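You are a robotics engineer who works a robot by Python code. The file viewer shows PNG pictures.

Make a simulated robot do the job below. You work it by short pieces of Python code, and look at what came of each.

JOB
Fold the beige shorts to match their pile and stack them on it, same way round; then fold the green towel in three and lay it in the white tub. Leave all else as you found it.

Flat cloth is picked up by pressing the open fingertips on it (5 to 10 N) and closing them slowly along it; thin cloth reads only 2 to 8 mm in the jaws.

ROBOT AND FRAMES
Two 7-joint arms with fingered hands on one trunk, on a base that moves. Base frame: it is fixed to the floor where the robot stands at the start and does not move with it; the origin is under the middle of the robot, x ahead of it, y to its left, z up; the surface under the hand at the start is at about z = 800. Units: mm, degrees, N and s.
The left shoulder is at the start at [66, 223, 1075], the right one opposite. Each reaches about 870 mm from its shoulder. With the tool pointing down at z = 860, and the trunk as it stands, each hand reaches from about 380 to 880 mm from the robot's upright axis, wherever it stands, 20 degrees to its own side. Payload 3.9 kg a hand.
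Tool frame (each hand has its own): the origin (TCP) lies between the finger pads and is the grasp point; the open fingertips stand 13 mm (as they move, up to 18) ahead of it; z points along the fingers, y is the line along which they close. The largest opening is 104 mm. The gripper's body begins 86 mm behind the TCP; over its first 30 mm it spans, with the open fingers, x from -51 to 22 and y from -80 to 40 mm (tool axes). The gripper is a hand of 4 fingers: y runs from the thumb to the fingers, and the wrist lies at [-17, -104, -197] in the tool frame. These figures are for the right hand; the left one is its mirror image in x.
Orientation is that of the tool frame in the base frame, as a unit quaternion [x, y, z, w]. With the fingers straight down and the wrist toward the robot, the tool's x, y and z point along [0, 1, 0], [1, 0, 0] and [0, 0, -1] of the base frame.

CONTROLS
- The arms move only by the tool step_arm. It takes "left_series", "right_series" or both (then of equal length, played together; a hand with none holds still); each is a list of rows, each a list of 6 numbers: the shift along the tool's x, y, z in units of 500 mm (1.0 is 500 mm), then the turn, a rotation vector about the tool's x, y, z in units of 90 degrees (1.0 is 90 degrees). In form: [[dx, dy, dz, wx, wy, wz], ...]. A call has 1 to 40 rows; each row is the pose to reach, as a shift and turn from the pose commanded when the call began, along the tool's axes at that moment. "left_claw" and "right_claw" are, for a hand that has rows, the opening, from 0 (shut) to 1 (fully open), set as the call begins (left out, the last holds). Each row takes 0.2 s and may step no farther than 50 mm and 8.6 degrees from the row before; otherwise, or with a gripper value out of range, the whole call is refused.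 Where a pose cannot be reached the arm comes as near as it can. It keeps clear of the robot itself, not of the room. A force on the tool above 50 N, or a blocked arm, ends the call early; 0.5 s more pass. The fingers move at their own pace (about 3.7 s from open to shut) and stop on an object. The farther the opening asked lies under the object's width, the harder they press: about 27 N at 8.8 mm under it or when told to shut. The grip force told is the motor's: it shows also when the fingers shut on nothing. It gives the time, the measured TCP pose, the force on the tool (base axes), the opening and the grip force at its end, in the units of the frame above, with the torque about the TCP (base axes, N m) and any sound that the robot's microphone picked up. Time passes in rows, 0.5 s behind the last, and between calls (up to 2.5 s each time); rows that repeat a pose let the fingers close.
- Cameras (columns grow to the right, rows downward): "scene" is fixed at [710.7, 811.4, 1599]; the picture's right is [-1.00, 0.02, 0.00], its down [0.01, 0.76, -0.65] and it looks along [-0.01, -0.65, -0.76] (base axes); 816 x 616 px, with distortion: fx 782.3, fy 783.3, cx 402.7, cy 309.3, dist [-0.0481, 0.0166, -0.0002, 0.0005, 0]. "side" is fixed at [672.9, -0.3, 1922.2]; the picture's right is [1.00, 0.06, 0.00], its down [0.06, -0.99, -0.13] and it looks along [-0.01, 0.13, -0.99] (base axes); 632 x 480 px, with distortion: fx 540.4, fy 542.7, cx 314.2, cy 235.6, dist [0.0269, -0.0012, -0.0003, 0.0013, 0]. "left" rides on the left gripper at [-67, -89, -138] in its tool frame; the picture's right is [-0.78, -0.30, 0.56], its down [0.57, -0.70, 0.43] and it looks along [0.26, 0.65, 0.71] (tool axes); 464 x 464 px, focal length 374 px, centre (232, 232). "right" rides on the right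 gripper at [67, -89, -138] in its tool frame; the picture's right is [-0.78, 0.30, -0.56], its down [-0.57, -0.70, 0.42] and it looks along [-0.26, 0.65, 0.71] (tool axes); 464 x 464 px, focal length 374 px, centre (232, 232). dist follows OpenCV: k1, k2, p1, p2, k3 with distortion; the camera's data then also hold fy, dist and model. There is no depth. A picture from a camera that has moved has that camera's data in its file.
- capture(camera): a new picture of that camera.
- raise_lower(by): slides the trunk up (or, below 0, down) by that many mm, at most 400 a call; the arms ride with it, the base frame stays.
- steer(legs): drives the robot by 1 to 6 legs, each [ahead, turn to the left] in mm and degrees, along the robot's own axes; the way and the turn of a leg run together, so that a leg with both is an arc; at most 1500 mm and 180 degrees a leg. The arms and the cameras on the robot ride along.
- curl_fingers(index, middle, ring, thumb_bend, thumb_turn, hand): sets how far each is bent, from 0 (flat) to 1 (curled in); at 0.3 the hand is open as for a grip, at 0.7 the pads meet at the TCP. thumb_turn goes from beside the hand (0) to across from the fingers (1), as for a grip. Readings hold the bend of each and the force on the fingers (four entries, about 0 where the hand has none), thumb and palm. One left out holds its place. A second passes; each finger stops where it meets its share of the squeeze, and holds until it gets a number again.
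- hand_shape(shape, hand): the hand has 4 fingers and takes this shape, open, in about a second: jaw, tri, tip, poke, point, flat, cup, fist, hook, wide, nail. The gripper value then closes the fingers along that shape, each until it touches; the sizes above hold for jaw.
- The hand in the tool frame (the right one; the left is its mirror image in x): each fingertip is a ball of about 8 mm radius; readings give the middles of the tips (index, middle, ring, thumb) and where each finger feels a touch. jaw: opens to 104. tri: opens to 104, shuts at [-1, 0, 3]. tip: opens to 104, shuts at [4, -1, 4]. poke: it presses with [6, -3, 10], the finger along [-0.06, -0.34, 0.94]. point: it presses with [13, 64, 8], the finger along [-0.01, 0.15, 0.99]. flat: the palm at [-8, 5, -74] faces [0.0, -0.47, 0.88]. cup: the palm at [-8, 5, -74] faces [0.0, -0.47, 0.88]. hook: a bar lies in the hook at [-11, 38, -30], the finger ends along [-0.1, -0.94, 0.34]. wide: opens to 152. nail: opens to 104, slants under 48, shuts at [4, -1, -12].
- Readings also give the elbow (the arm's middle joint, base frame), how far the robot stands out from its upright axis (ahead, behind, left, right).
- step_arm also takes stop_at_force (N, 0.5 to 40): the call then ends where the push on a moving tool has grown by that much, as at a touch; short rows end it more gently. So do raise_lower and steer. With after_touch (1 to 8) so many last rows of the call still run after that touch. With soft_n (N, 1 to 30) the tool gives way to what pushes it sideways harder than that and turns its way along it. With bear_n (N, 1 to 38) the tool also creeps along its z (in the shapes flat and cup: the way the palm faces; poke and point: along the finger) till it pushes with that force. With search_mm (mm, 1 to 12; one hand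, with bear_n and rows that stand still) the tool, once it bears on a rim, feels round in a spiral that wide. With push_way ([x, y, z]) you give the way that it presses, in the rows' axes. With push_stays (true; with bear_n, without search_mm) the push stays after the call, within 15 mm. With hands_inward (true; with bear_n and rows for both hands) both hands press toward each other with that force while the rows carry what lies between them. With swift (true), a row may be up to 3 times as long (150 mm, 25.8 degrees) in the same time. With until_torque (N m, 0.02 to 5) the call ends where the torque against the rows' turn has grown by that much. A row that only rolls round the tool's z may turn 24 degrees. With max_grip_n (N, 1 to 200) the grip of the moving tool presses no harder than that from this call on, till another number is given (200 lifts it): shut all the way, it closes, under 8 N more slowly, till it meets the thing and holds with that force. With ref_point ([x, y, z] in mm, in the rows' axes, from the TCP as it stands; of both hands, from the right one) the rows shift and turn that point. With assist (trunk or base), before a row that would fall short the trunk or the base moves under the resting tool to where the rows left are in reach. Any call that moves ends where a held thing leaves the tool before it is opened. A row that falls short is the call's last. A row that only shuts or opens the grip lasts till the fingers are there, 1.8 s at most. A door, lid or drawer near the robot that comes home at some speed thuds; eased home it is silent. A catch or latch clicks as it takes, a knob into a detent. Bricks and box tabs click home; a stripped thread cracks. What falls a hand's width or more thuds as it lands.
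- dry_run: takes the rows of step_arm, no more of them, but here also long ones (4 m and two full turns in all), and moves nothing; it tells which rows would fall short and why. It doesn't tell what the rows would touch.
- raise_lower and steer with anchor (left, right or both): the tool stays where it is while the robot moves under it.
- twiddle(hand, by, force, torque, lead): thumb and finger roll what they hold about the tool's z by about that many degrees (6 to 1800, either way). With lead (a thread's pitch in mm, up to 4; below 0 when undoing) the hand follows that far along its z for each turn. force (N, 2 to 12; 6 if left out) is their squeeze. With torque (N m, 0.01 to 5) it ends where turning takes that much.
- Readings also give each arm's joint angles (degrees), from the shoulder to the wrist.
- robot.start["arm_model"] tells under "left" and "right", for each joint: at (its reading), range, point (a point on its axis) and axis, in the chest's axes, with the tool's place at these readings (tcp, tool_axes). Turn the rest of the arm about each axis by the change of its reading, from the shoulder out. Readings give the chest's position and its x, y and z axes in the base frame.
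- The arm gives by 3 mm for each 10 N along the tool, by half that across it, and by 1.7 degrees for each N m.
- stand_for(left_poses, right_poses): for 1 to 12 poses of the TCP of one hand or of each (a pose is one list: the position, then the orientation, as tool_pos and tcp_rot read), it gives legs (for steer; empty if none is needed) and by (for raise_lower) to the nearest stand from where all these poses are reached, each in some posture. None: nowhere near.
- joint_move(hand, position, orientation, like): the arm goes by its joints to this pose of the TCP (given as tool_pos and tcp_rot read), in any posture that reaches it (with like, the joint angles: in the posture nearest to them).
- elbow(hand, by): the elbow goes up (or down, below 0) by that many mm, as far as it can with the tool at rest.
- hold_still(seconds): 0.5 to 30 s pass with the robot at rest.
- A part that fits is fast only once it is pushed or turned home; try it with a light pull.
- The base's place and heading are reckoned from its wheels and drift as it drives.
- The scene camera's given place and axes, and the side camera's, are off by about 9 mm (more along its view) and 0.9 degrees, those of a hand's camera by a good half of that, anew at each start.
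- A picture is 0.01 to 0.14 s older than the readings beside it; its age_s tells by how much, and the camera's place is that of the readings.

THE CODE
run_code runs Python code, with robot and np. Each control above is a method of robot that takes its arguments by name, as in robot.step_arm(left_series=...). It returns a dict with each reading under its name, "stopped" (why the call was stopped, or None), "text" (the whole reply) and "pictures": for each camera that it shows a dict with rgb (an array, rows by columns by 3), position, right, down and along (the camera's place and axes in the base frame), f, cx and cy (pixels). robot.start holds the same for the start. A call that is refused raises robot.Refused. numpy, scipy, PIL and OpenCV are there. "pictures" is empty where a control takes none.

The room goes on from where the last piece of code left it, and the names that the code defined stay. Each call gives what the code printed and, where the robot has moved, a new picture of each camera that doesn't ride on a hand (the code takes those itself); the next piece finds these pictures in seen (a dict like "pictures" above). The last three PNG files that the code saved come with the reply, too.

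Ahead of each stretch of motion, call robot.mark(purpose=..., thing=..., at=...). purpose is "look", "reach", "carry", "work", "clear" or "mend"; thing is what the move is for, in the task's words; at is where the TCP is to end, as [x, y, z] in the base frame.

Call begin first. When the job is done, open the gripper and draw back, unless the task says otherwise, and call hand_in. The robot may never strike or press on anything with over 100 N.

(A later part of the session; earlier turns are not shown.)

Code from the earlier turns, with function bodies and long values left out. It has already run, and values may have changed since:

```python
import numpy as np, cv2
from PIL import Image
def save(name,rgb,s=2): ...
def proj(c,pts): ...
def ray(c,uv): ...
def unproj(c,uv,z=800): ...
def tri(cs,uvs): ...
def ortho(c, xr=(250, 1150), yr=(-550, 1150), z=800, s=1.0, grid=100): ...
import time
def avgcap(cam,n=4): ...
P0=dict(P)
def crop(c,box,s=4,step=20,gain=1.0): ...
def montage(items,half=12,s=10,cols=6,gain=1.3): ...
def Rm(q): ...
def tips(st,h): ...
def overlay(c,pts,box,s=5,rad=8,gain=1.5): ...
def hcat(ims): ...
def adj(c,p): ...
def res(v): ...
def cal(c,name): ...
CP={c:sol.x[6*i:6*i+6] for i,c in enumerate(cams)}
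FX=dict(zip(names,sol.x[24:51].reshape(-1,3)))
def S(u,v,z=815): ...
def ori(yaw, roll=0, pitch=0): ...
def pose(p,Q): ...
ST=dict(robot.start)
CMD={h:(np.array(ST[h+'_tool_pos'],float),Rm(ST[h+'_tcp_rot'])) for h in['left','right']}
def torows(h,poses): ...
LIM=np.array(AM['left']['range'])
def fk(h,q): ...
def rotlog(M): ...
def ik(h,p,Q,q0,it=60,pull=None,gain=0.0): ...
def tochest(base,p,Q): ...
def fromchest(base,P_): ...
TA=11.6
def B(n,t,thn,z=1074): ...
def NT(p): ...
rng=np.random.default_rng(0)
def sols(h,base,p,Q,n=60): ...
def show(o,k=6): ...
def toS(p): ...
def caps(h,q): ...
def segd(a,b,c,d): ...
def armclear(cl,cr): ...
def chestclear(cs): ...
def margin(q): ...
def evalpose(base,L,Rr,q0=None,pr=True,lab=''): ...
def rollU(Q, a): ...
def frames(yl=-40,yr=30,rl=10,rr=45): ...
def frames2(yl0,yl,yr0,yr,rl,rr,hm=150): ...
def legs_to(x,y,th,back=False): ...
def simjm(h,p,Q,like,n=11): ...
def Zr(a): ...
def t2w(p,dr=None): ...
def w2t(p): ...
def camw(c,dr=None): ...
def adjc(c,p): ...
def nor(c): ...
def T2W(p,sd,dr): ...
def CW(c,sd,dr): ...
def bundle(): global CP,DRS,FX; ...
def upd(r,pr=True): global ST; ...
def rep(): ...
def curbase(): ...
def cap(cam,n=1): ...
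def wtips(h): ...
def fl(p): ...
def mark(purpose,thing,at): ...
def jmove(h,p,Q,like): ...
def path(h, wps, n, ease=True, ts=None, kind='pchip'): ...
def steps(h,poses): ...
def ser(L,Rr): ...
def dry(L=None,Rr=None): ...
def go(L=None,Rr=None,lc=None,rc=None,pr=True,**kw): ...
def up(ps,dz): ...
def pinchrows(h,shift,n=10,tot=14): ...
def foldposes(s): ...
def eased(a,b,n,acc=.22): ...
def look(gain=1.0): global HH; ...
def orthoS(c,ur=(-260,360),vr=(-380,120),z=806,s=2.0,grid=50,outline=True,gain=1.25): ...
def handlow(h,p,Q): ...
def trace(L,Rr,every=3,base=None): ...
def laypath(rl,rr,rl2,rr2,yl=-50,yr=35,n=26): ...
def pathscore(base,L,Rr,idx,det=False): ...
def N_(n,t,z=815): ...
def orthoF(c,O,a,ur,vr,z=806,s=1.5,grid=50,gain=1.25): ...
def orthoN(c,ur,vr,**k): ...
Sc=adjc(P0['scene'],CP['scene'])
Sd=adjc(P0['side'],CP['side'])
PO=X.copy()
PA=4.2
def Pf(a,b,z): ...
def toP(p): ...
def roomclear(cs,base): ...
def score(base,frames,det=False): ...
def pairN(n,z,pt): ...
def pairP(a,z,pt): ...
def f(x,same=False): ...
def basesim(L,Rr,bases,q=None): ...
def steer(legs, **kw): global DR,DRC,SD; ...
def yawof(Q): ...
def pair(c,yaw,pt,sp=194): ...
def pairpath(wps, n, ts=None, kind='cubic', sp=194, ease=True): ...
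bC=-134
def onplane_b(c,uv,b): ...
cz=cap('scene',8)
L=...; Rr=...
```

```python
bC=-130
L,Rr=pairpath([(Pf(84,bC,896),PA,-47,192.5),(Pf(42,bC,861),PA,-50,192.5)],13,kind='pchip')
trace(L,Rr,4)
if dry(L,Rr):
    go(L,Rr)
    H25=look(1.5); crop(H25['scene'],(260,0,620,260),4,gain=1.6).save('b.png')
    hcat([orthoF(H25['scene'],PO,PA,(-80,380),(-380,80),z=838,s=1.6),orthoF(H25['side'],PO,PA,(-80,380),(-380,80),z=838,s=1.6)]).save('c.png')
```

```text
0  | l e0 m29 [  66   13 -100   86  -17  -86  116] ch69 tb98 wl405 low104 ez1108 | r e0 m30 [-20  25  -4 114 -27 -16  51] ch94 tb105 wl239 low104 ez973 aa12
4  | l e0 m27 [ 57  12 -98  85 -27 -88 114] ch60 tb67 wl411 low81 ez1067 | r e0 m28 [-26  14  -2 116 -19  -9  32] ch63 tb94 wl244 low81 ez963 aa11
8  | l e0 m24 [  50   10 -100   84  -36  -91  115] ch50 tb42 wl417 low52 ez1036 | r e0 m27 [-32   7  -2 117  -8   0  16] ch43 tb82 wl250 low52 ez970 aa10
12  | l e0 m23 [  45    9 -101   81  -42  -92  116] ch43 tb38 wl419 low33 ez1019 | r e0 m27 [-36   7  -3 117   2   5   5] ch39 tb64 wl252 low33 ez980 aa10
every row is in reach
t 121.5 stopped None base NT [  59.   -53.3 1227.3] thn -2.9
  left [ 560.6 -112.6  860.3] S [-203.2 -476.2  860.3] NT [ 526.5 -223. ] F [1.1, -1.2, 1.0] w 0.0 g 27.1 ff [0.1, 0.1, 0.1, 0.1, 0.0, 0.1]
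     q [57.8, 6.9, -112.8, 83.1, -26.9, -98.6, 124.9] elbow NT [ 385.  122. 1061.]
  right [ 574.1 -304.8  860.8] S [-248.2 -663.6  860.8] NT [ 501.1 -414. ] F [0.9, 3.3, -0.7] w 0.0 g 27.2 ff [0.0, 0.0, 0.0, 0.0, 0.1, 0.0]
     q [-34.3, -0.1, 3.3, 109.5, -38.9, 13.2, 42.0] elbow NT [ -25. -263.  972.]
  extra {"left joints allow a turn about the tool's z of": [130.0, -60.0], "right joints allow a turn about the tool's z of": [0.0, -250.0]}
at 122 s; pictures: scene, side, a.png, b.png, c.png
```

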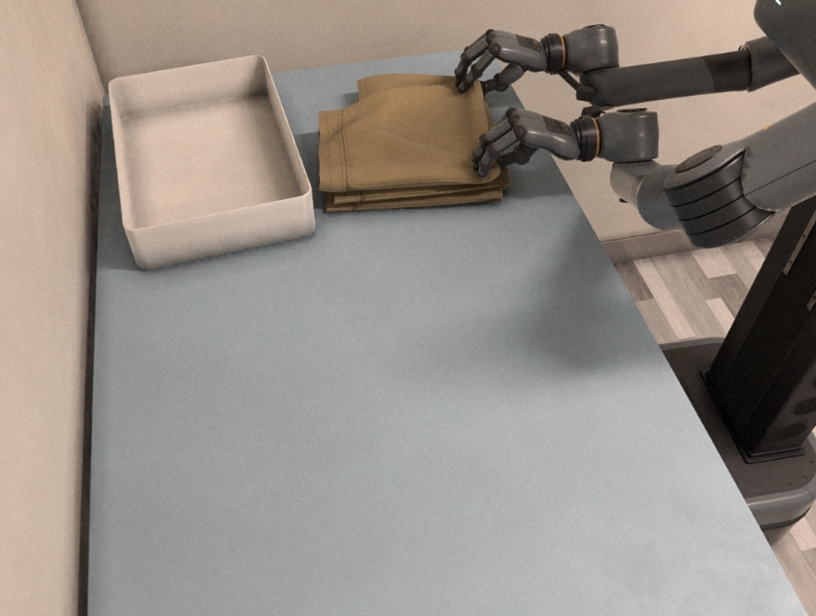

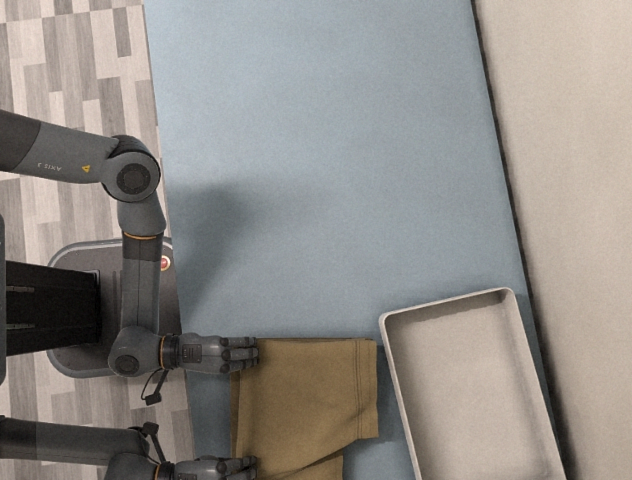

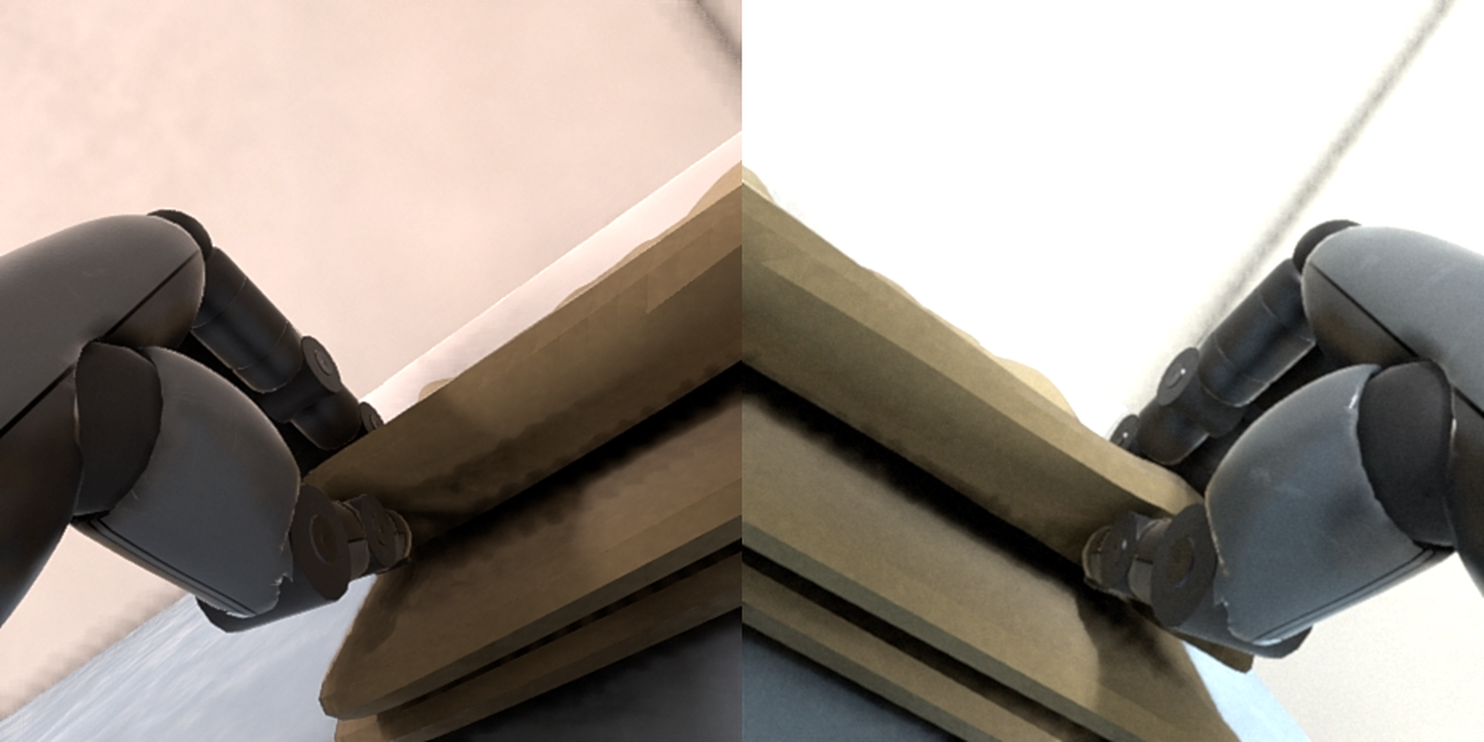

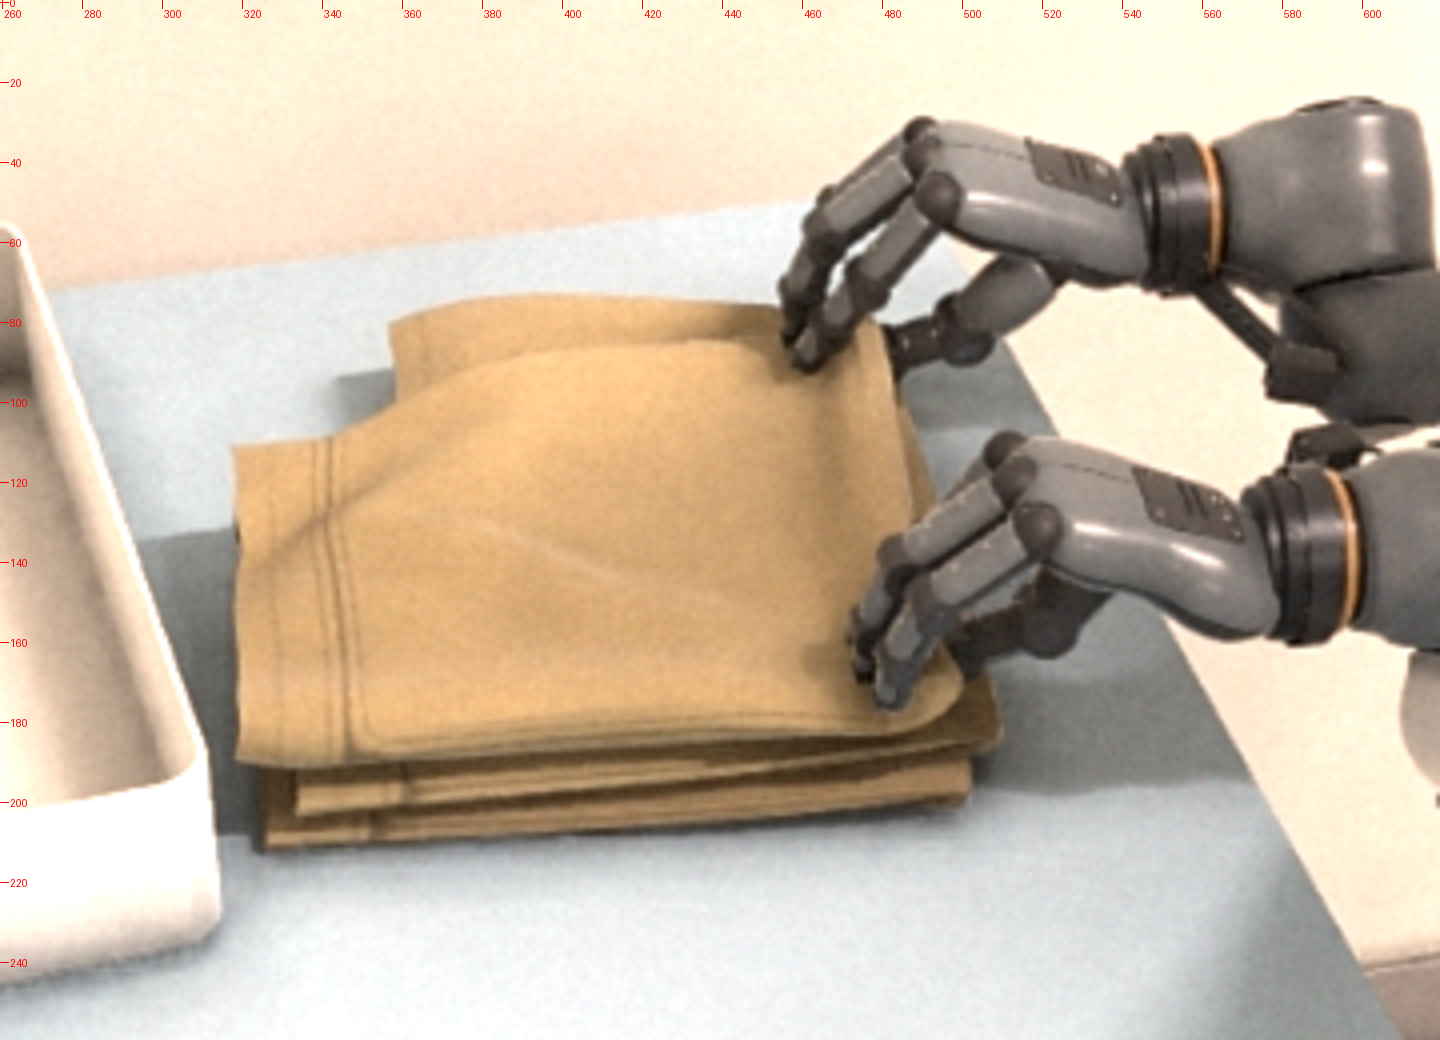

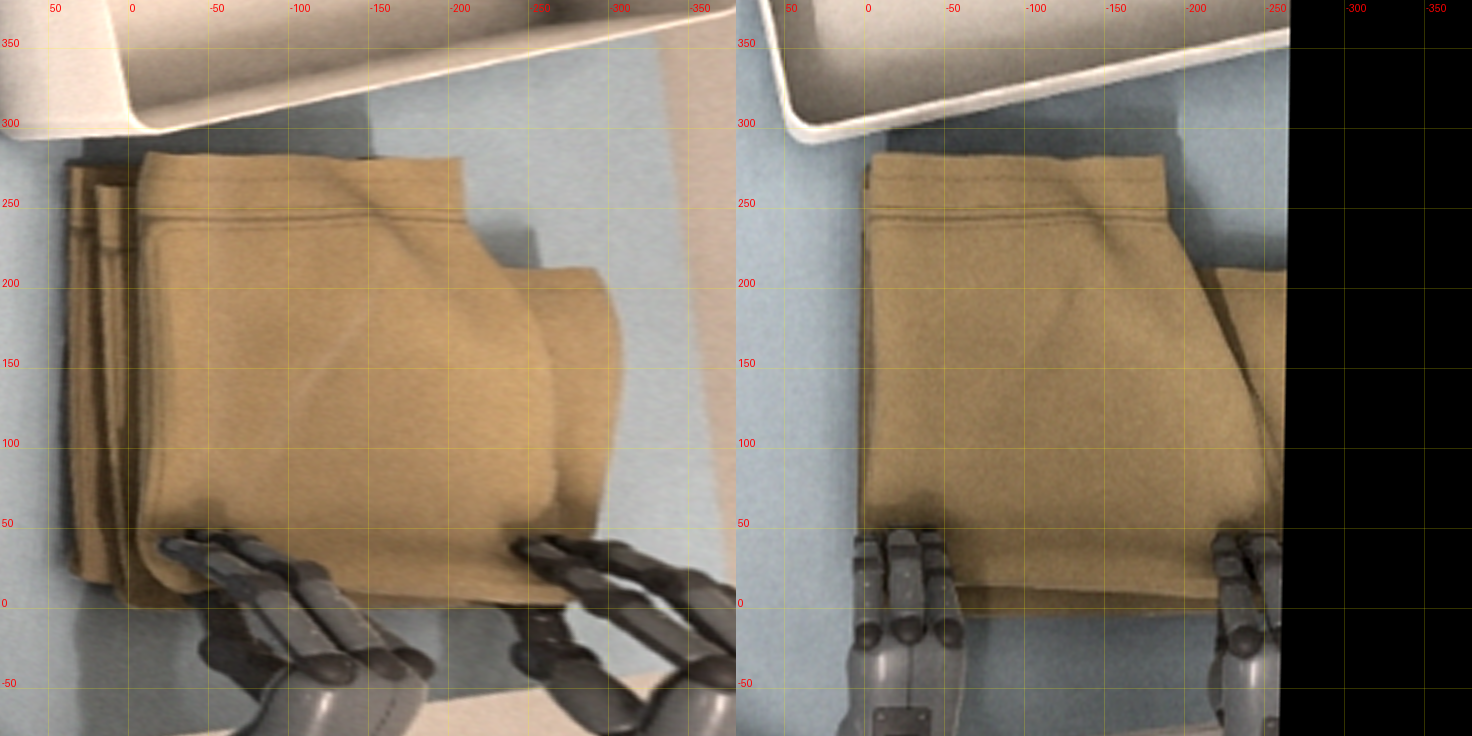

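```python
L1,R1=pairpath([(Pf(29,bC+1,863),PA,-50,192.5)],5)
sv=dict(CMD); CMD['left']=L1[-1]; CMD['right']=R1[-1]
L2,R2=pairpath([(Pf(33,bC+1,869),PA,-50,192.5),(Pf(18,bC+1,880),PA,-50,193),(Pf(-12,bC+1,884),PA,-49,196),(Pf(-14,bC+1,915),PA,-42,205)],16,ts=[.24,.5,.76,1],kind='pchip',ease=False)
CMD.update(sv)
trace(L1+L2,R1+R2,4)
if dry(L1+L2,R1+R2):
    go(L1,R1,pr=False)
    mark('clear','beige shorts',Pf(-14,-33,915))
    go(L2,R2,lc=.45,rc=.45)
    H26=look(1.4); crop(H26['scene'],(260,0,620,260),4,gain=1.5).save('b.png')
    hcat([orthoF(H26['scene'],PO,PA,(-80,380),(-380,80),z=838,s=1.6),orthoF(H26['side'],PO,PA,(-80,380),(-380,80),z=838,s=1.6)]).save('c.png')
```

```text
0  | l e0 m17 [  56    7 -112   83  -29  -98  124] ch50 tb40 wl420 low32 ez1056 | r e0 m24 [-35   1   2 111 -33  12  36] ch25 tb64 wl255 low32 ez973 aa11
4  | l e0 m17 [  51    8 -108   84  -35  -98  120] ch47 tb50 wl422 low35 ez1038 | r e0 m28 [-38   5  -2 116 -14   9  20] ch32 tb71 wl256 low35 ez983 aa10
8  | l e0 m19 [  49    9 -104   84  -38  -96  117] ch47 tb50 wl422 low41 ez1030 | r e0 m25 [-38   7  -3 119  -1   5   8] ch37 tb75 wl255 low41 ez984 aa10
12  | l e0 m18 [  46   10 -102   87  -42  -97  113] ch46 tb68 wl424 low52 ez1021 | r e0 m20 [-42   8  -4 124   7   4   1] ch38 tb91 wl256 low52 ez996 aa11
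16  | l e0 m16 [  42   10 -102   91  -45  -99  110] ch44 tb96 wl429 low55 ez1009 | r e0 m16 [-48   9  -4 128  13   5  -4] ch39 tb110 wl259 low55 ez1017 aa14
20  | l e0 m17 [ 41  13 -96 101 -40 -98 101] ch50 tb134 wl433 low88 ez1009 | r e0 m6 [-49   8  -2 138  14 -12  -4] ch37 tb151 wl253 low88 ez1019 aa23
every row is in reach
t 127.7 stopped None base NT [  58.5  -53.4 1227.9] thn -2.9
  left [ 505.1 -109.6  915.1] S [-255.3 -456.7  915.1] NT [ 472.8 -208.9] F [0.1, 0.9, 0.4] w 47.4 g 0.1 ff [0.0, 0.0, 0.0, 0.0, 0.1, 0.0]
     q [43.1, 12.9, -97.2, 101.1, -38.0, -99.3, 102.2] elbow NT [ 347.  168. 1016.]
  right [ 517.6 -314.   915.6] S [-304.9 -655.4  915.6] NT [ 443.9 -411.7] F [-0.4, 0.0, -0.7] w 47.6 g 0.0 ff [0.1, 0.0, 0.0, 0.0, 0.1, 0.0]
     q [-48.8, 15.6, -1.3, 128.6, -38.0, -2.2, 53.8] elbow NT [ -99. -321. 1029.]
  extra {"left joints allow a turn about the tool's z of": [140.0, -40.0], "right joints allow a turn about the tool's z of": [20.0, -250.0]}
at 128 s; pictures: scene, side, a.png, b.png, c.png
```

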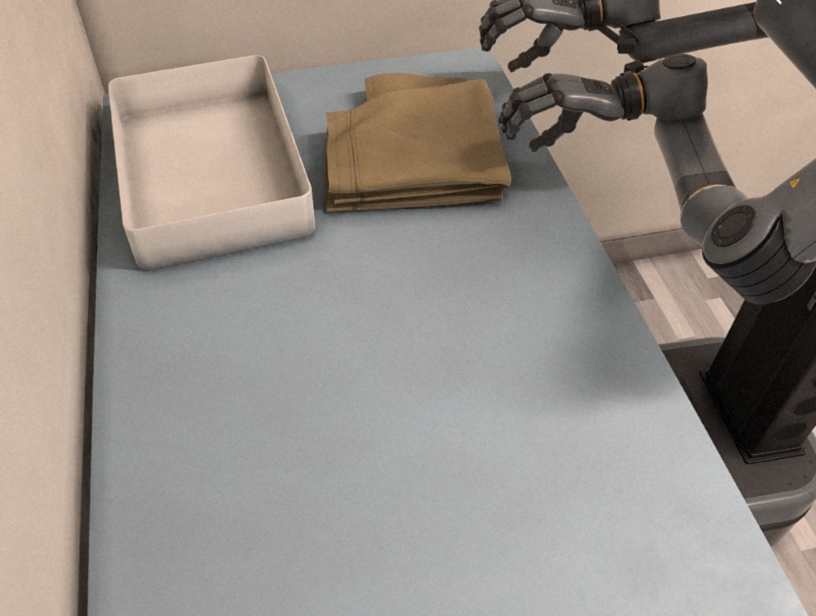

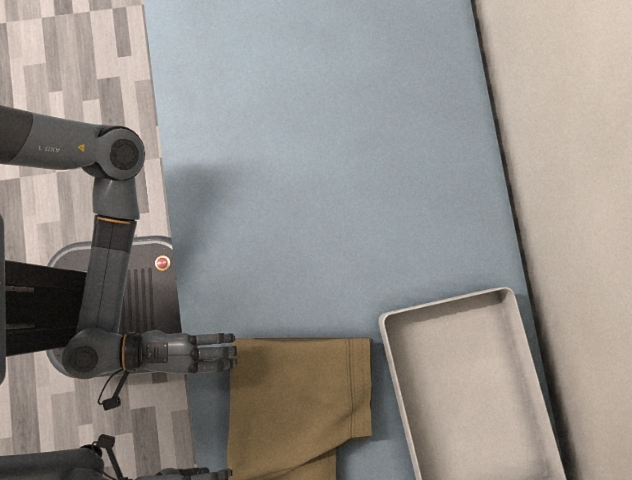

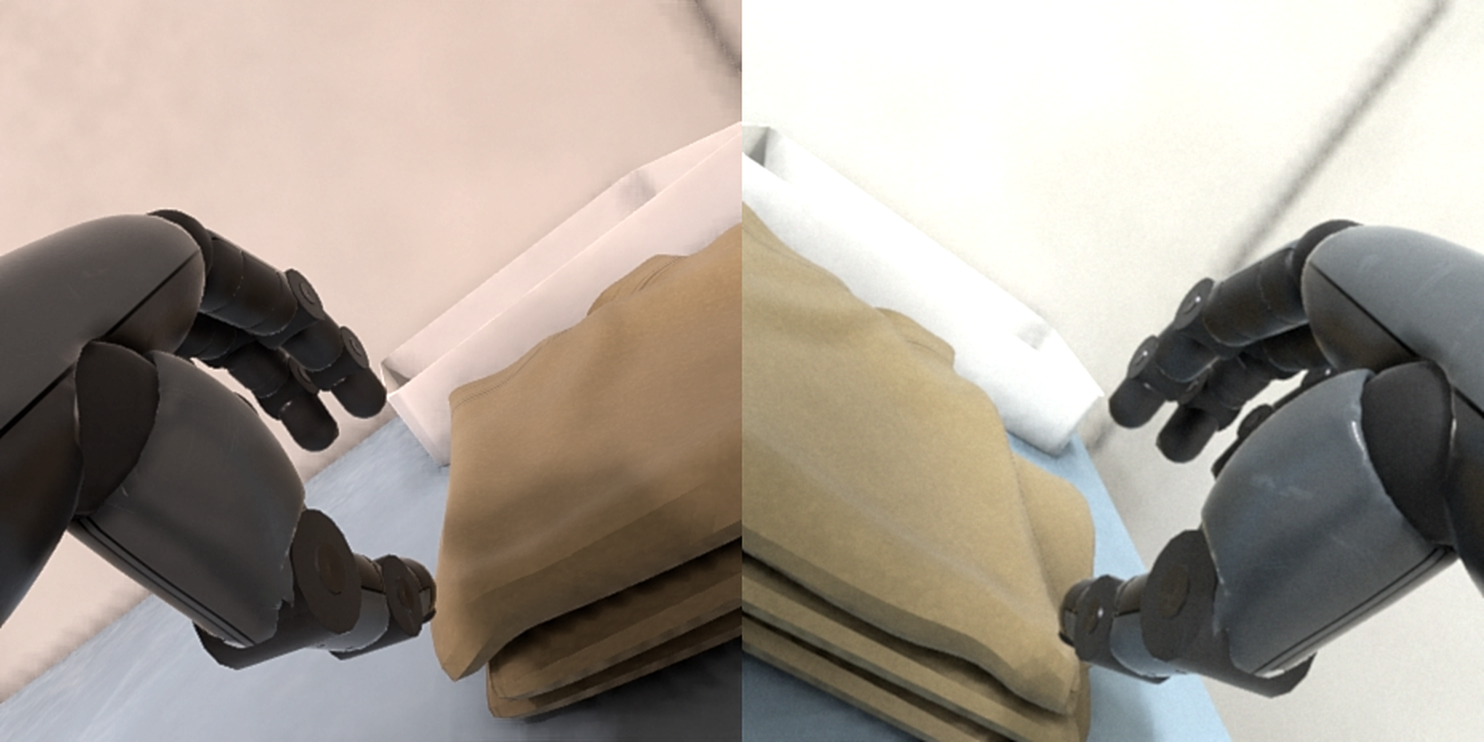

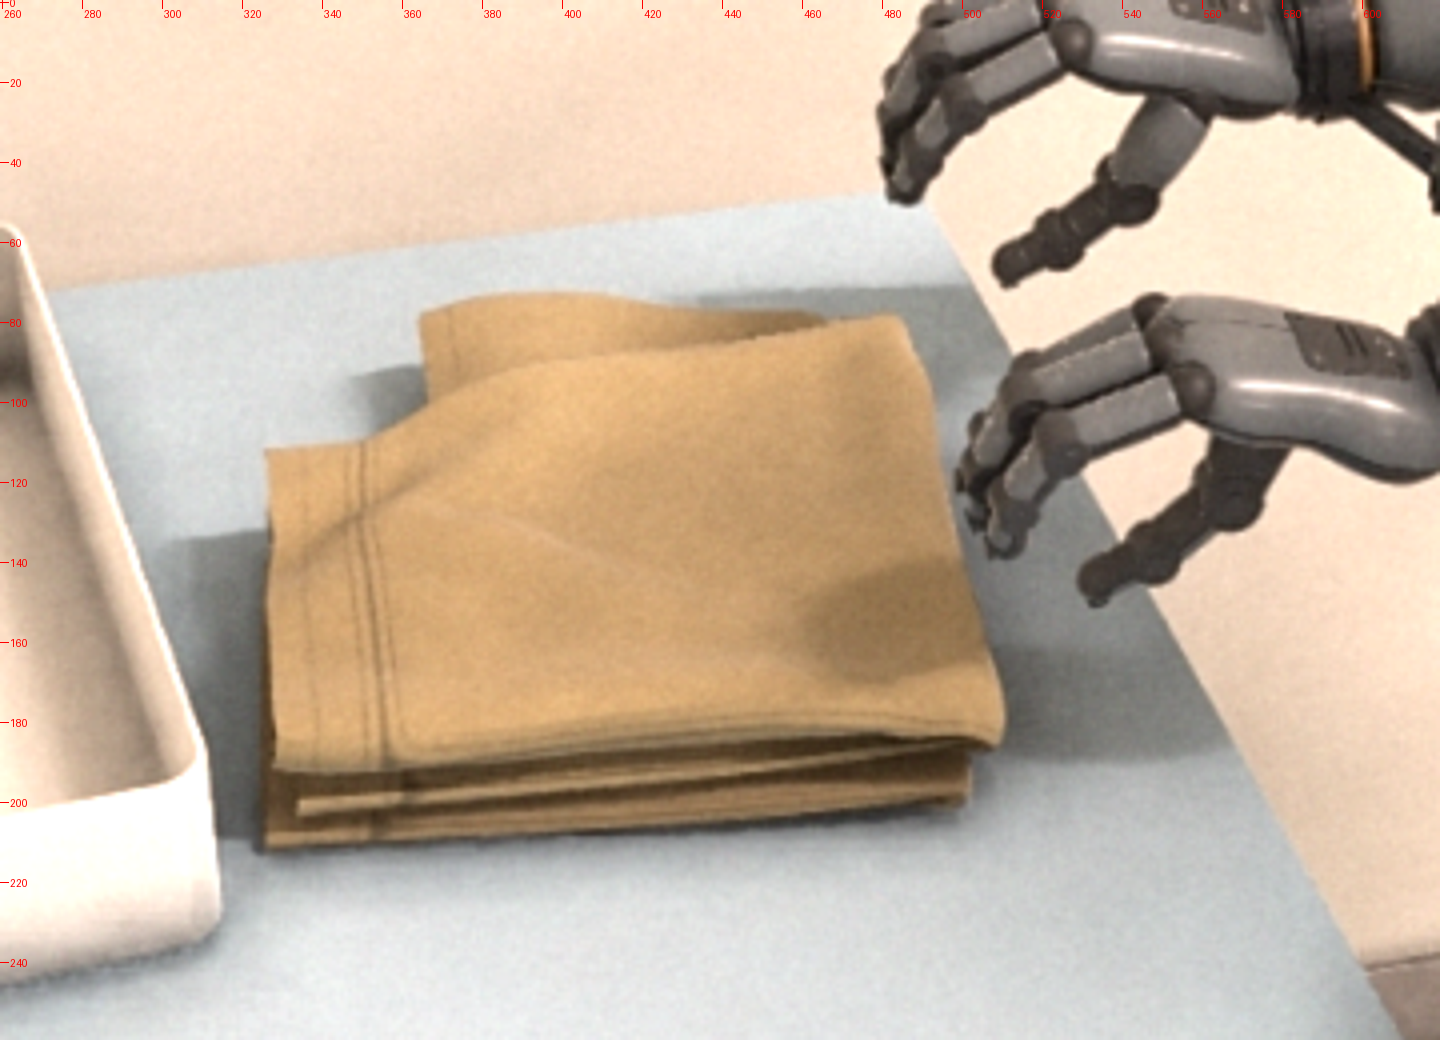

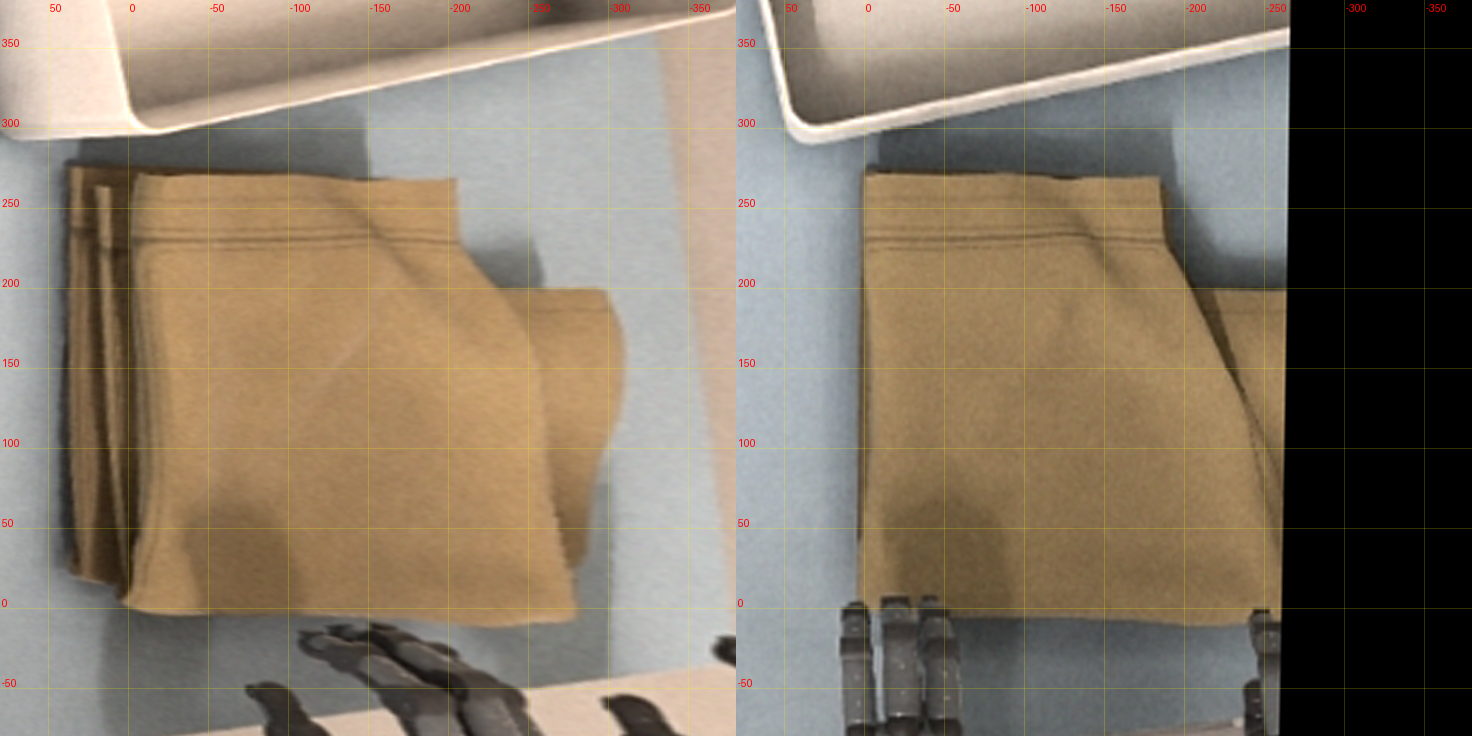

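```python
def handcam(h,p,Q):
    sx=1 if h=='right' else -1
    c0=P0[h]; p0=np.array(robot.start[h+'_tool_pos']); Q0=Rm(robot.start[h+'_tcp_rot']); c0=adjc(c0,CP[h])
    T=Q@Q0.T
    return dict(position=p+T@(c0['position']-p0),right=T@c0['right'],down=T@c0['down'],along=T@c0['along'],f=c0['f'],cx=232,cy=232)
g=np.asarray(H26['right']['rgb'],float); msk=(g.max(2)<125)&((g[...,0]-g[...,2])<22)
msk[:, :180]=False; msk=cv2.morphologyEx(msk.astype(np.uint8),cv2.MORPH_CLOSE,np.ones((35,35),np.uint8)); msk[200:420,330:]=1
free=cv2.distanceTransform(np.pad(1-msk,1),cv2.DIST_L2,3)[1:-1,1:-1]
TG=np.array([Pf(170,-297,826),Pf(200,-295,822),Pf(100,-290,828),Pf(245,-195,835)])
b=curbase(); q0=np.array(ST['right_joint angles']); cl=caps('left',ST['left_joint angles'])
def viewcost(q,det=False):
    pc,Qc,pts,ax=fk('right',q); p=fromchest(b,pc); Q=Zr(b[2])@Qc; c=handcam('right',p,Q); cs=caps('right',q)
    uv=np.nan_to_num(proj(c,TG),nan=-500); v=0
    for u in uv:
        i=np.clip(u,0,463).astype(int); v+=max(0,25-free[i[1],i[0]])+np.abs(u-i).sum()*.3
    d=toP(c['position'])-toP(TG[0]); el=np.degrees(np.arctan2(d[2],np.hypot(d[0],d[1]))); az=np.degrees(np.arctan2(-d[1],-d[0]))
    tb,wl=roomclear(cs,b); allp=np.array([fromchest(b,x) for a_,b_,r in cs for x in(a_,b_)]); rr=np.array([r for a_,b_,r in cs for x in(0,1)])
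    tipsw=p+np.array([[12,40,3],[-35,40,0],[0,-40,3]])@Q.T
    allp=np.vstack([allp,tipsw]); rr=np.r_[rr,[10]*3]; nt=NT(allp); pp=toP(allp)
    wl=min(wl,(nt[:,1]+712-rr).min())
    floor=np.where((pp[:,0]>-40)&(pp[:,1]>-350),885,np.where(nt[:,0]>330,812,700)); floor=np.where(pp[:,0]>300,900,floor)
    low=(allp[:,2]-rr-floor).min()
    pen=v+3*(max(0,45-wl)+max(0,10-low)+max(0,35-chestclear(cs))+max(0,30-armclear(cl,cs))+2*max(0,18-margin(q)))
    cost=pen+abs(el-18)*1.0+max(0,55-az)*1.0+max(0,np.linalg.norm(d)-300)*.2+np.abs(q-q0).sum()*.04
    if det: print('cost %.0f pen %.0f el %.0f az %.0f dist %.0f wall %.0f low %.0f'%(cost,pen,el,az,np.linalg.norm(d),wl,low),'tcp',toP(p).round(),'cam',toP(c['position']).round(),q.round(),'turn %.0f'%np.degrees(np.linalg.norm(rotlog(Q@CMD['right'][1].T)))); return p,Q
    return cost
outs=[]; t=time.time()
for k in range(10):
    q=np.clip(np.array([10,35,-10,100,0,-30,40.])+rng.normal(size=7)*[20,20,30,15,70,35,80],LIM[:,0]+20,LIM[:,1]-20); c=viewcost(q)
    for i in range(1400):
        qq=np.clip(q+rng.normal(size=7)*rng.choice([2,6,15])*(rng.random(7)<.5),LIM[:,0],LIM[:,1]); cc=viewcost(qq)
        if cc<c: q,c=qq,cc
    outs.append((c,q))
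outs.sort(key=lambda o:o[0]); print(time.time()-t)
for c,q in outs[:7]: viewcost(q,True)
```

```text
24.737632751464844
cost 26 pen 1 el 18 az 38 dist 283 wall 51 low 45 tcp [ 119. -397.  923.] cam [ -42. -463.  914.] [-26.  56.   5.  92. -38.  24. -15.] turn 110
cost 31 pen 1 el 18 az 34 dist 293 wall 66 low 11 tcp [  96. -380.  940.] cam [ -62. -451.  919.] [-31.  43.   9. 100. -42.  19. -40.] turn 127
cost 36 pen 1 el 18 az 29 dist 292 wall 64 low 19 tcp [  96. -395.  941.] cam [ -73. -430.  917.] [-33.  87.  -8. 100. -94. -25.  60.] turn 118
cost 36 pen 2 el 17 az 32 dist 312 wall 67 low 81 tcp [  82. -420.  958.] cam [ -84. -454.  918.] [-28.  24.  14. 102. -37.   9. -69.] turn 135
cost 38 pen 1 el 23 az 37 dist 270 wall 46 low 10 tcp [ 111. -342.  939.] cam [ -27. -448.  932.] [  -3.  102.  -38.   97. -132.  -32.   97.] turn 131
cost 42 pen 1 el 19 az 28 dist 315 wall 49 low 42 tcp [  62. -369.  968.] cam [ -93. -436.  927.] [ -47.  106.   -8.  102. -100.  -48.   77.] turn 119
cost 56 pen 1 el 26 az 20 dist 285 wall 89 low 13 tcp [ 101. -398.  935.] cam [ -72. -383.  949.] [  1.  99. -51. 113. -32. -42.  12.] turn 121
at 128 s; pictures: none, as the robot has not moved
```

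```python
qv=outs[0][1]; pv,Qv=viewcost(qv,True)
q1=simjm('right',pv,Qv,qv,n=7)
b=curbase()
for s in np.linspace(0,1,7):
    q=q0+s*(q1-q0); pc,Qc,_,_=fk('right',q); p=fromchest(b,pc); print(toP(p).round(),'low',round(handlow('right',p,Zr(b[2])@Qc)))
```

```text
cost 26 pen 1 el 18 az 38 dist 283 wall 51 low 45 tcp [ 119. -397.  923.] cam [ -42. -463.  914.] [-26.  56.   5.  92. -38.  24. -15.] turn 110
goal [-26.  56.   5.  92. -38.  24. -15.] 0.0 0.0
 0.0 [ 444. -412.  915.] elbow [ -99. -321. 1029.] room 152 258 chest 56 other 21
 0.2 [ 457. -424.  892.] elbow [ -84. -359. 1027.] room 121 236 chest 76 other 55
 0.3 [ 472. -446.  876.] elbow [ -66. -395. 1028.] room 93 208 chest 96 other 105
 0.5 [ 490. -476.  870.] elbow [ -46. -429. 1034.] room 72 175 chest 114 other 148
 0.7 [ 510. -512.  875.] elbow [ -23. -461. 1045.] room 59 139 chest 131 other 187
 0.8 [ 532. -552.  893.] elbow [   1. -489. 1060.] room 62 100 chest 146 other 204
 1.0 [ 555. -593.  923.] elbow [  25. -513. 1079.] room 92 51 chest 159 other 203
[ -15. -232.  915.] low 88
[  -0. -242.  892.] low 66
[  18. -261.  876.] low 52
[  39. -289.  870.] low 40
[  63. -322.  875.] low 37
[  91. -359.  893.] low 52
[ 119. -397.  923.] low 86
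at 128 s; pictures: none, as the robot has not moved
```

```python
Rr=path('right',[(Pf(112,-388,925),Qv)],18)
print(steps('right',Rr)); trace(None,Rr,3)
if dry(None,Rr):
    mark('look','beige shorts',Rr[-1][0])
    go(None,Rr)
    H27={'right':cap('right',6)}
    crop(H27['right'],(0,0,464,464),2.6,gain=1.2).save('a.png')
```

```text
(np.float64(14.382113568809201), np.float64(7.826642136970156))
0  | r e0 m15 [-49  16  -2 129 -33  -3  48] ch57 tb152 wl256 low88 ez1028 aa23
3  | r e0 m17 [-46  22   0 127 -23  -2  30] ch75 tb136 wl229 low90 ez1028 aa55
6  | r e0 m22 [-42  33   3 122 -17   3  12] ch106 tb111 wl186 low87 ez1040 aa108
9  | r e0 m27 [-39  44   4 115 -14   7  -4] ch133 tb93 wl145 low74 ez1063 aa153
12  | r e0 m31 [-35  55   3 107 -13  12 -18] ch154 tb85 wl105 low75 ez1090 aa201
15  | r e0 m35 [-31  63   0 100 -13  16 -31] ch167 tb92 wl72 low85 ez1112 aa204
17  | r e0 m35 [-31  65  -1  99 -10  16 -35] ch169 tb95 wl61 low89 ez1119 aa204
every row is in reach
t 131.8 stopped None base NT [  58.3  -53.4 1228.1] thn -2.9
  left [ 505.  -109.8  915.1] S [-255.4 -456.9  915.1] NT [ 472.6 -209.1] F [0.0, 0.9, 0.5] w 47.4 g 0.2 ff [0.1, 0.1, 0.0, 0.1, 0.1, 0.1]
     q [43.1, 12.9, -97.2, 101.1, -38.0, -99.3, 102.2] elbow NT [ 347.  168. 1016.]
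  right [ 656.6 -460.6  925.3] S [-216.4 -837.   925.3] NT [ 550.6 -583.2] F [-0.8, 0.1, -0.6] w 47.6 g 0.1 ff [0.0, 0.0, 0.0, 0.0, 0.0, 0.1]
     q [-24.0, 45.4, 13.9, 91.4, -60.4, 32.8, -1.7] elbow NT [  22. -482. 1042.]
  extra {"right joints allow a turn about the tool's z of": [130.0, -110.0]}
at 132 s; pictures: scene, side, a.png
```

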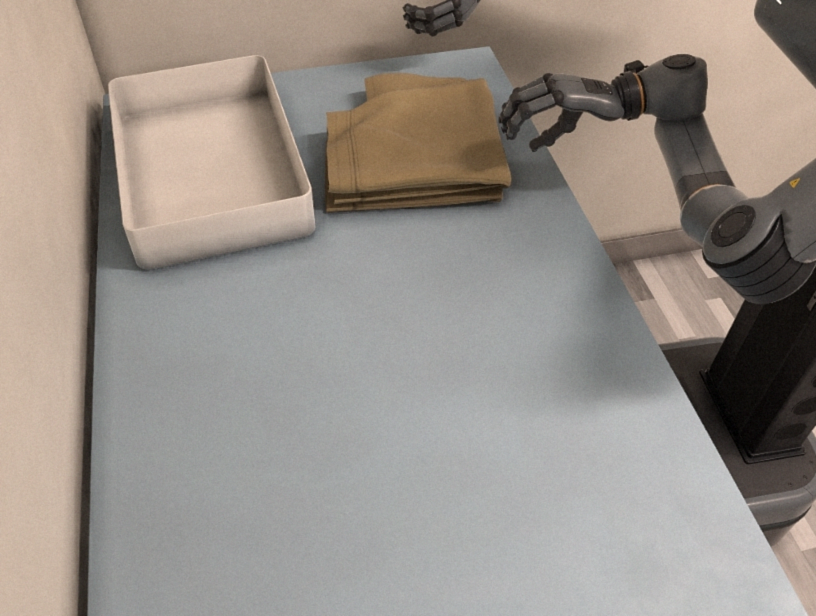

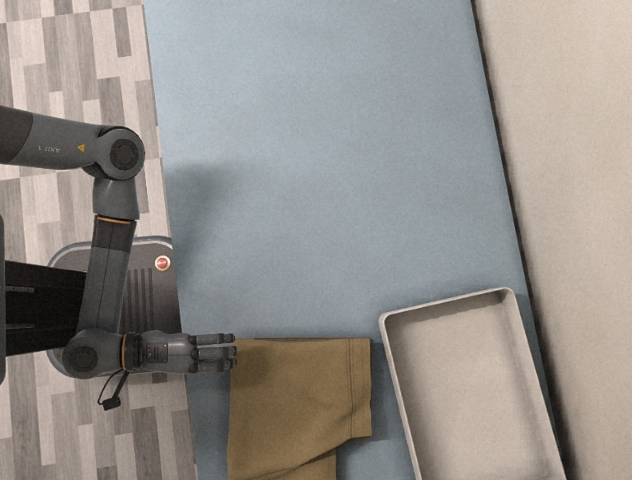

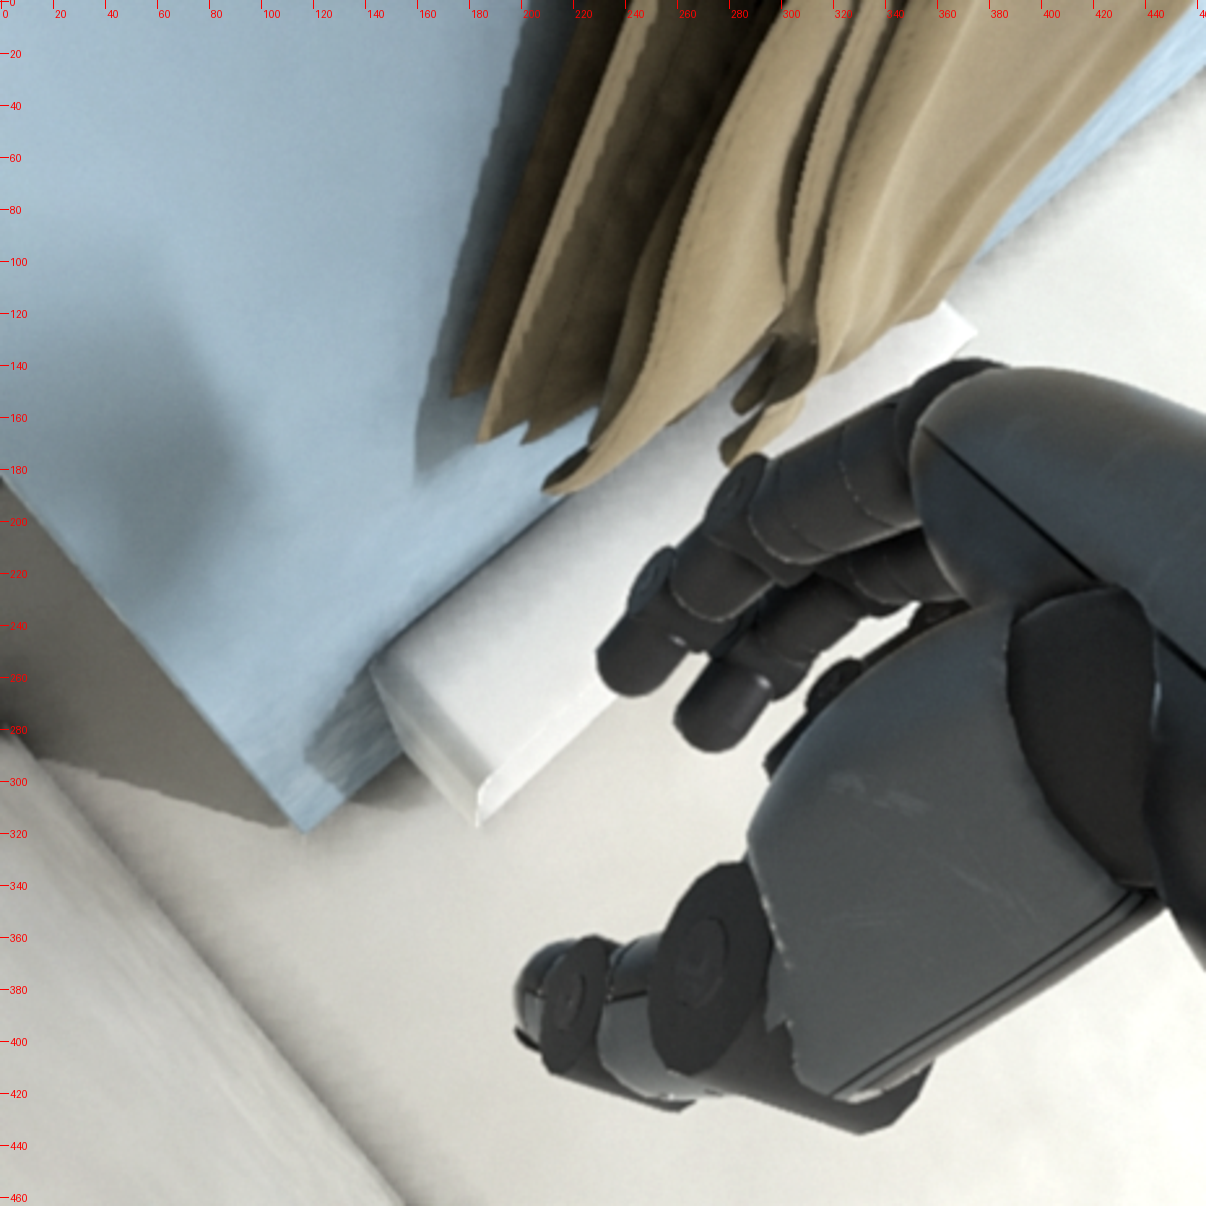

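```python
def upright(c,target,f=1500,W=1400,H=800,gamma=.7):
    d=np.asarray(target,float)-c['position']; d/=np.linalg.norm(d); r=np.cross(d,[0,0,1]); r/=np.linalg.norm(r); dn=np.cross(d,r)
    X,Y=np.meshgrid((np.arange(W)-W/2)/f,(np.arange(H)-H/2)/f)
    uv=np.nan_to_num(proj(c,c['position']+300*(d+X[...,None]*r+Y[...,None]*dn)),nan=-1e4).astype(np.float32)
    im=cv2.remap(np.asarray(c['rgb']).astype(np.uint8),uv[...,0],uv[...,1],cv2.INTER_CUBIC)
    return Image.fromarray((255*(im/255.)**gamma).astype(np.uint8))
upright(H27['right'],Pf(150,-285,830),f=1900).save('a.png')
```

```text
at 132 s; pictures: a.png
```

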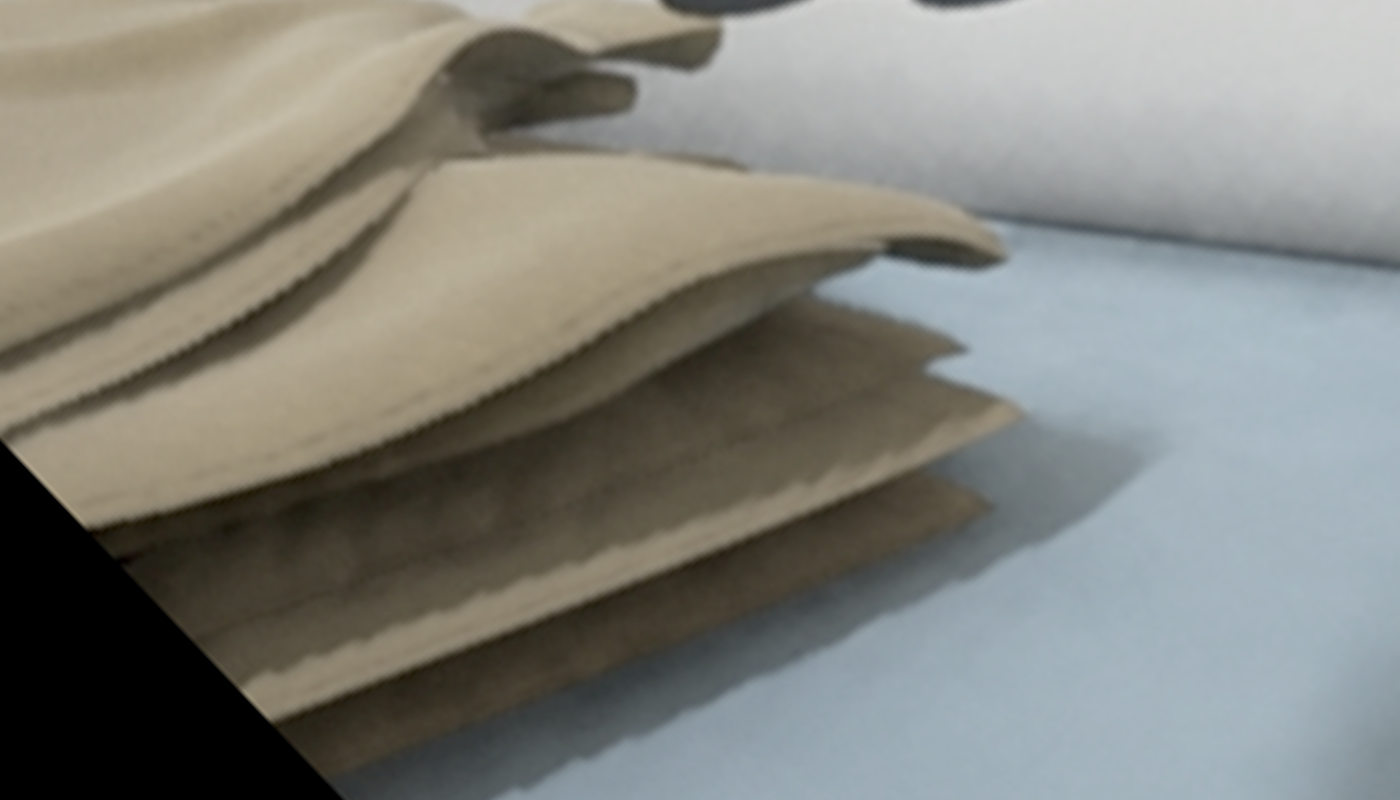

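```python
tw={k:NT(FX[k]) for k in['tfr','tfl','tbr','tbl']}; print(tw)
def prN(n,t,z,pt,yaw=0,sp=200): return pair(N_(n,t,z),TA+yaw,pt,sp)
Ft=[prN(584,886,900,0),prN(584,886,815,0),prN(640,870,980,-5),prN(660,820,1130,-10,5)]
b0=NT(np.array([*curbase()[:2],0])); out=[]
for th in(60,66,72,78,84,90):
  for d in(450,520,590,660,730):
    for dth in(0,-15,-30,-45):
      for z in(1228,):
        n0=b0[0]+d*np.cos(np.radians(th)); t0=b0[1]+d*np.sin(np.radians(th))
        if n0>255: continue
        sc=score(B(n0,t0,th+dth,z),Ft,True); sc[:,-1]+=30
        out.append((round(sc.min()),th,d,dth,z,round(n0),round(t0),np.unravel_index(sc.argmin(),sc.shape)))
out.sort(key=lambda o:-o[0])
for o in out[:14]: print(o)
print([o for o in out if o[3]==0][:4])
print('tub rim',NT(unproj(Sc,[(311,193),(127,230),(108,80),(263,55),(313,233),(143,270)],879)),NT(unproj(Sd,[(379,315),(513,287)],879)))
crop(P0['scene'],(90,40,330,285),4.5,gain=1.1).save('a.png')
```

```text
{'tfr': array([426.5, 747.8, 804.5]), 'tfl': array([ 426.1, 1024.4,  804.8]), 'tbr': array([906.3, 748.8, 804.3]), 'tbl': array([ 901.6, 1021.7,  804.5])}
(3, 84, 520, -45, 1228, 113, 464, (np.int64(3), np.int64(5)))
(2, 66, 450, -30, 1228, 241, 358, (np.int64(2), np.int64(5)))
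(2, 90, 590, -45, 1228, 58, 537, (np.int64(3), np.int64(5)))
(2, 90, 730, -45, 1228, 58, 677, (np.int64(3), np.int64(5)))
(1, 84, 450, -45, 1228, 105, 394, (np.int64(3), np.int64(5)))
(1, 90, 660, -45, 1228, 58, 607, (np.int64(3), np.int64(5)))
(0, 72, 450, -30, 1228, 197, 375, (np.int64(2), np.int64(5)))
(0, 72, 450, -45, 1228, 197, 375, (np.int64(3), np.int64(5)))
(0, 78, 450, -30, 1228, 152, 387, (np.int64(3), np.int64(5)))
(0, 78, 450, -45, 1228, 152, 387, (np.int64(3), np.int64(5)))
(0, 78, 520, -30, 1228, 166, 455, (np.int64(2), np.int64(5)))
(0, 78, 520, -45, 1228, 166, 455, (np.int64(3), np.int64(5)))
(0, 84, 590, -30, 1228, 120, 533, (np.int64(2), np.int64(5)))
(0, 84, 590, -45, 1228, 120, 533, (np.int64(3), np.int64(5)))
[(-34, 72, 590, 0, 1228, 241, 508, (np.int64(3), np.int64(7))), (-52, 72, 520, 0, 1228, 219, 441, (np.int64(1), np.int64(1))), (-52, 78, 590, 0, 1228, 181, 524, (np.int64(1), np.int64(1))), (-78, 66, 450, 0, 1228, 241, 358, (np.int64(1), np.int64(1)))]
tub rim [[ 785.9 -180.4  879. ]
 [1036.6 -160.6  879. ]
 [1068.6 -529.9  879. ]
 [ 812.9 -547.8  879. ]
 [ 795.3 -100.6  879. ]
 [1016.5  -81.1  879. ]] [[ 779.7 -176.1  879. ]
 [1043.1 -160.6  879. ]]
at 132 s; pictures: a.png
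```

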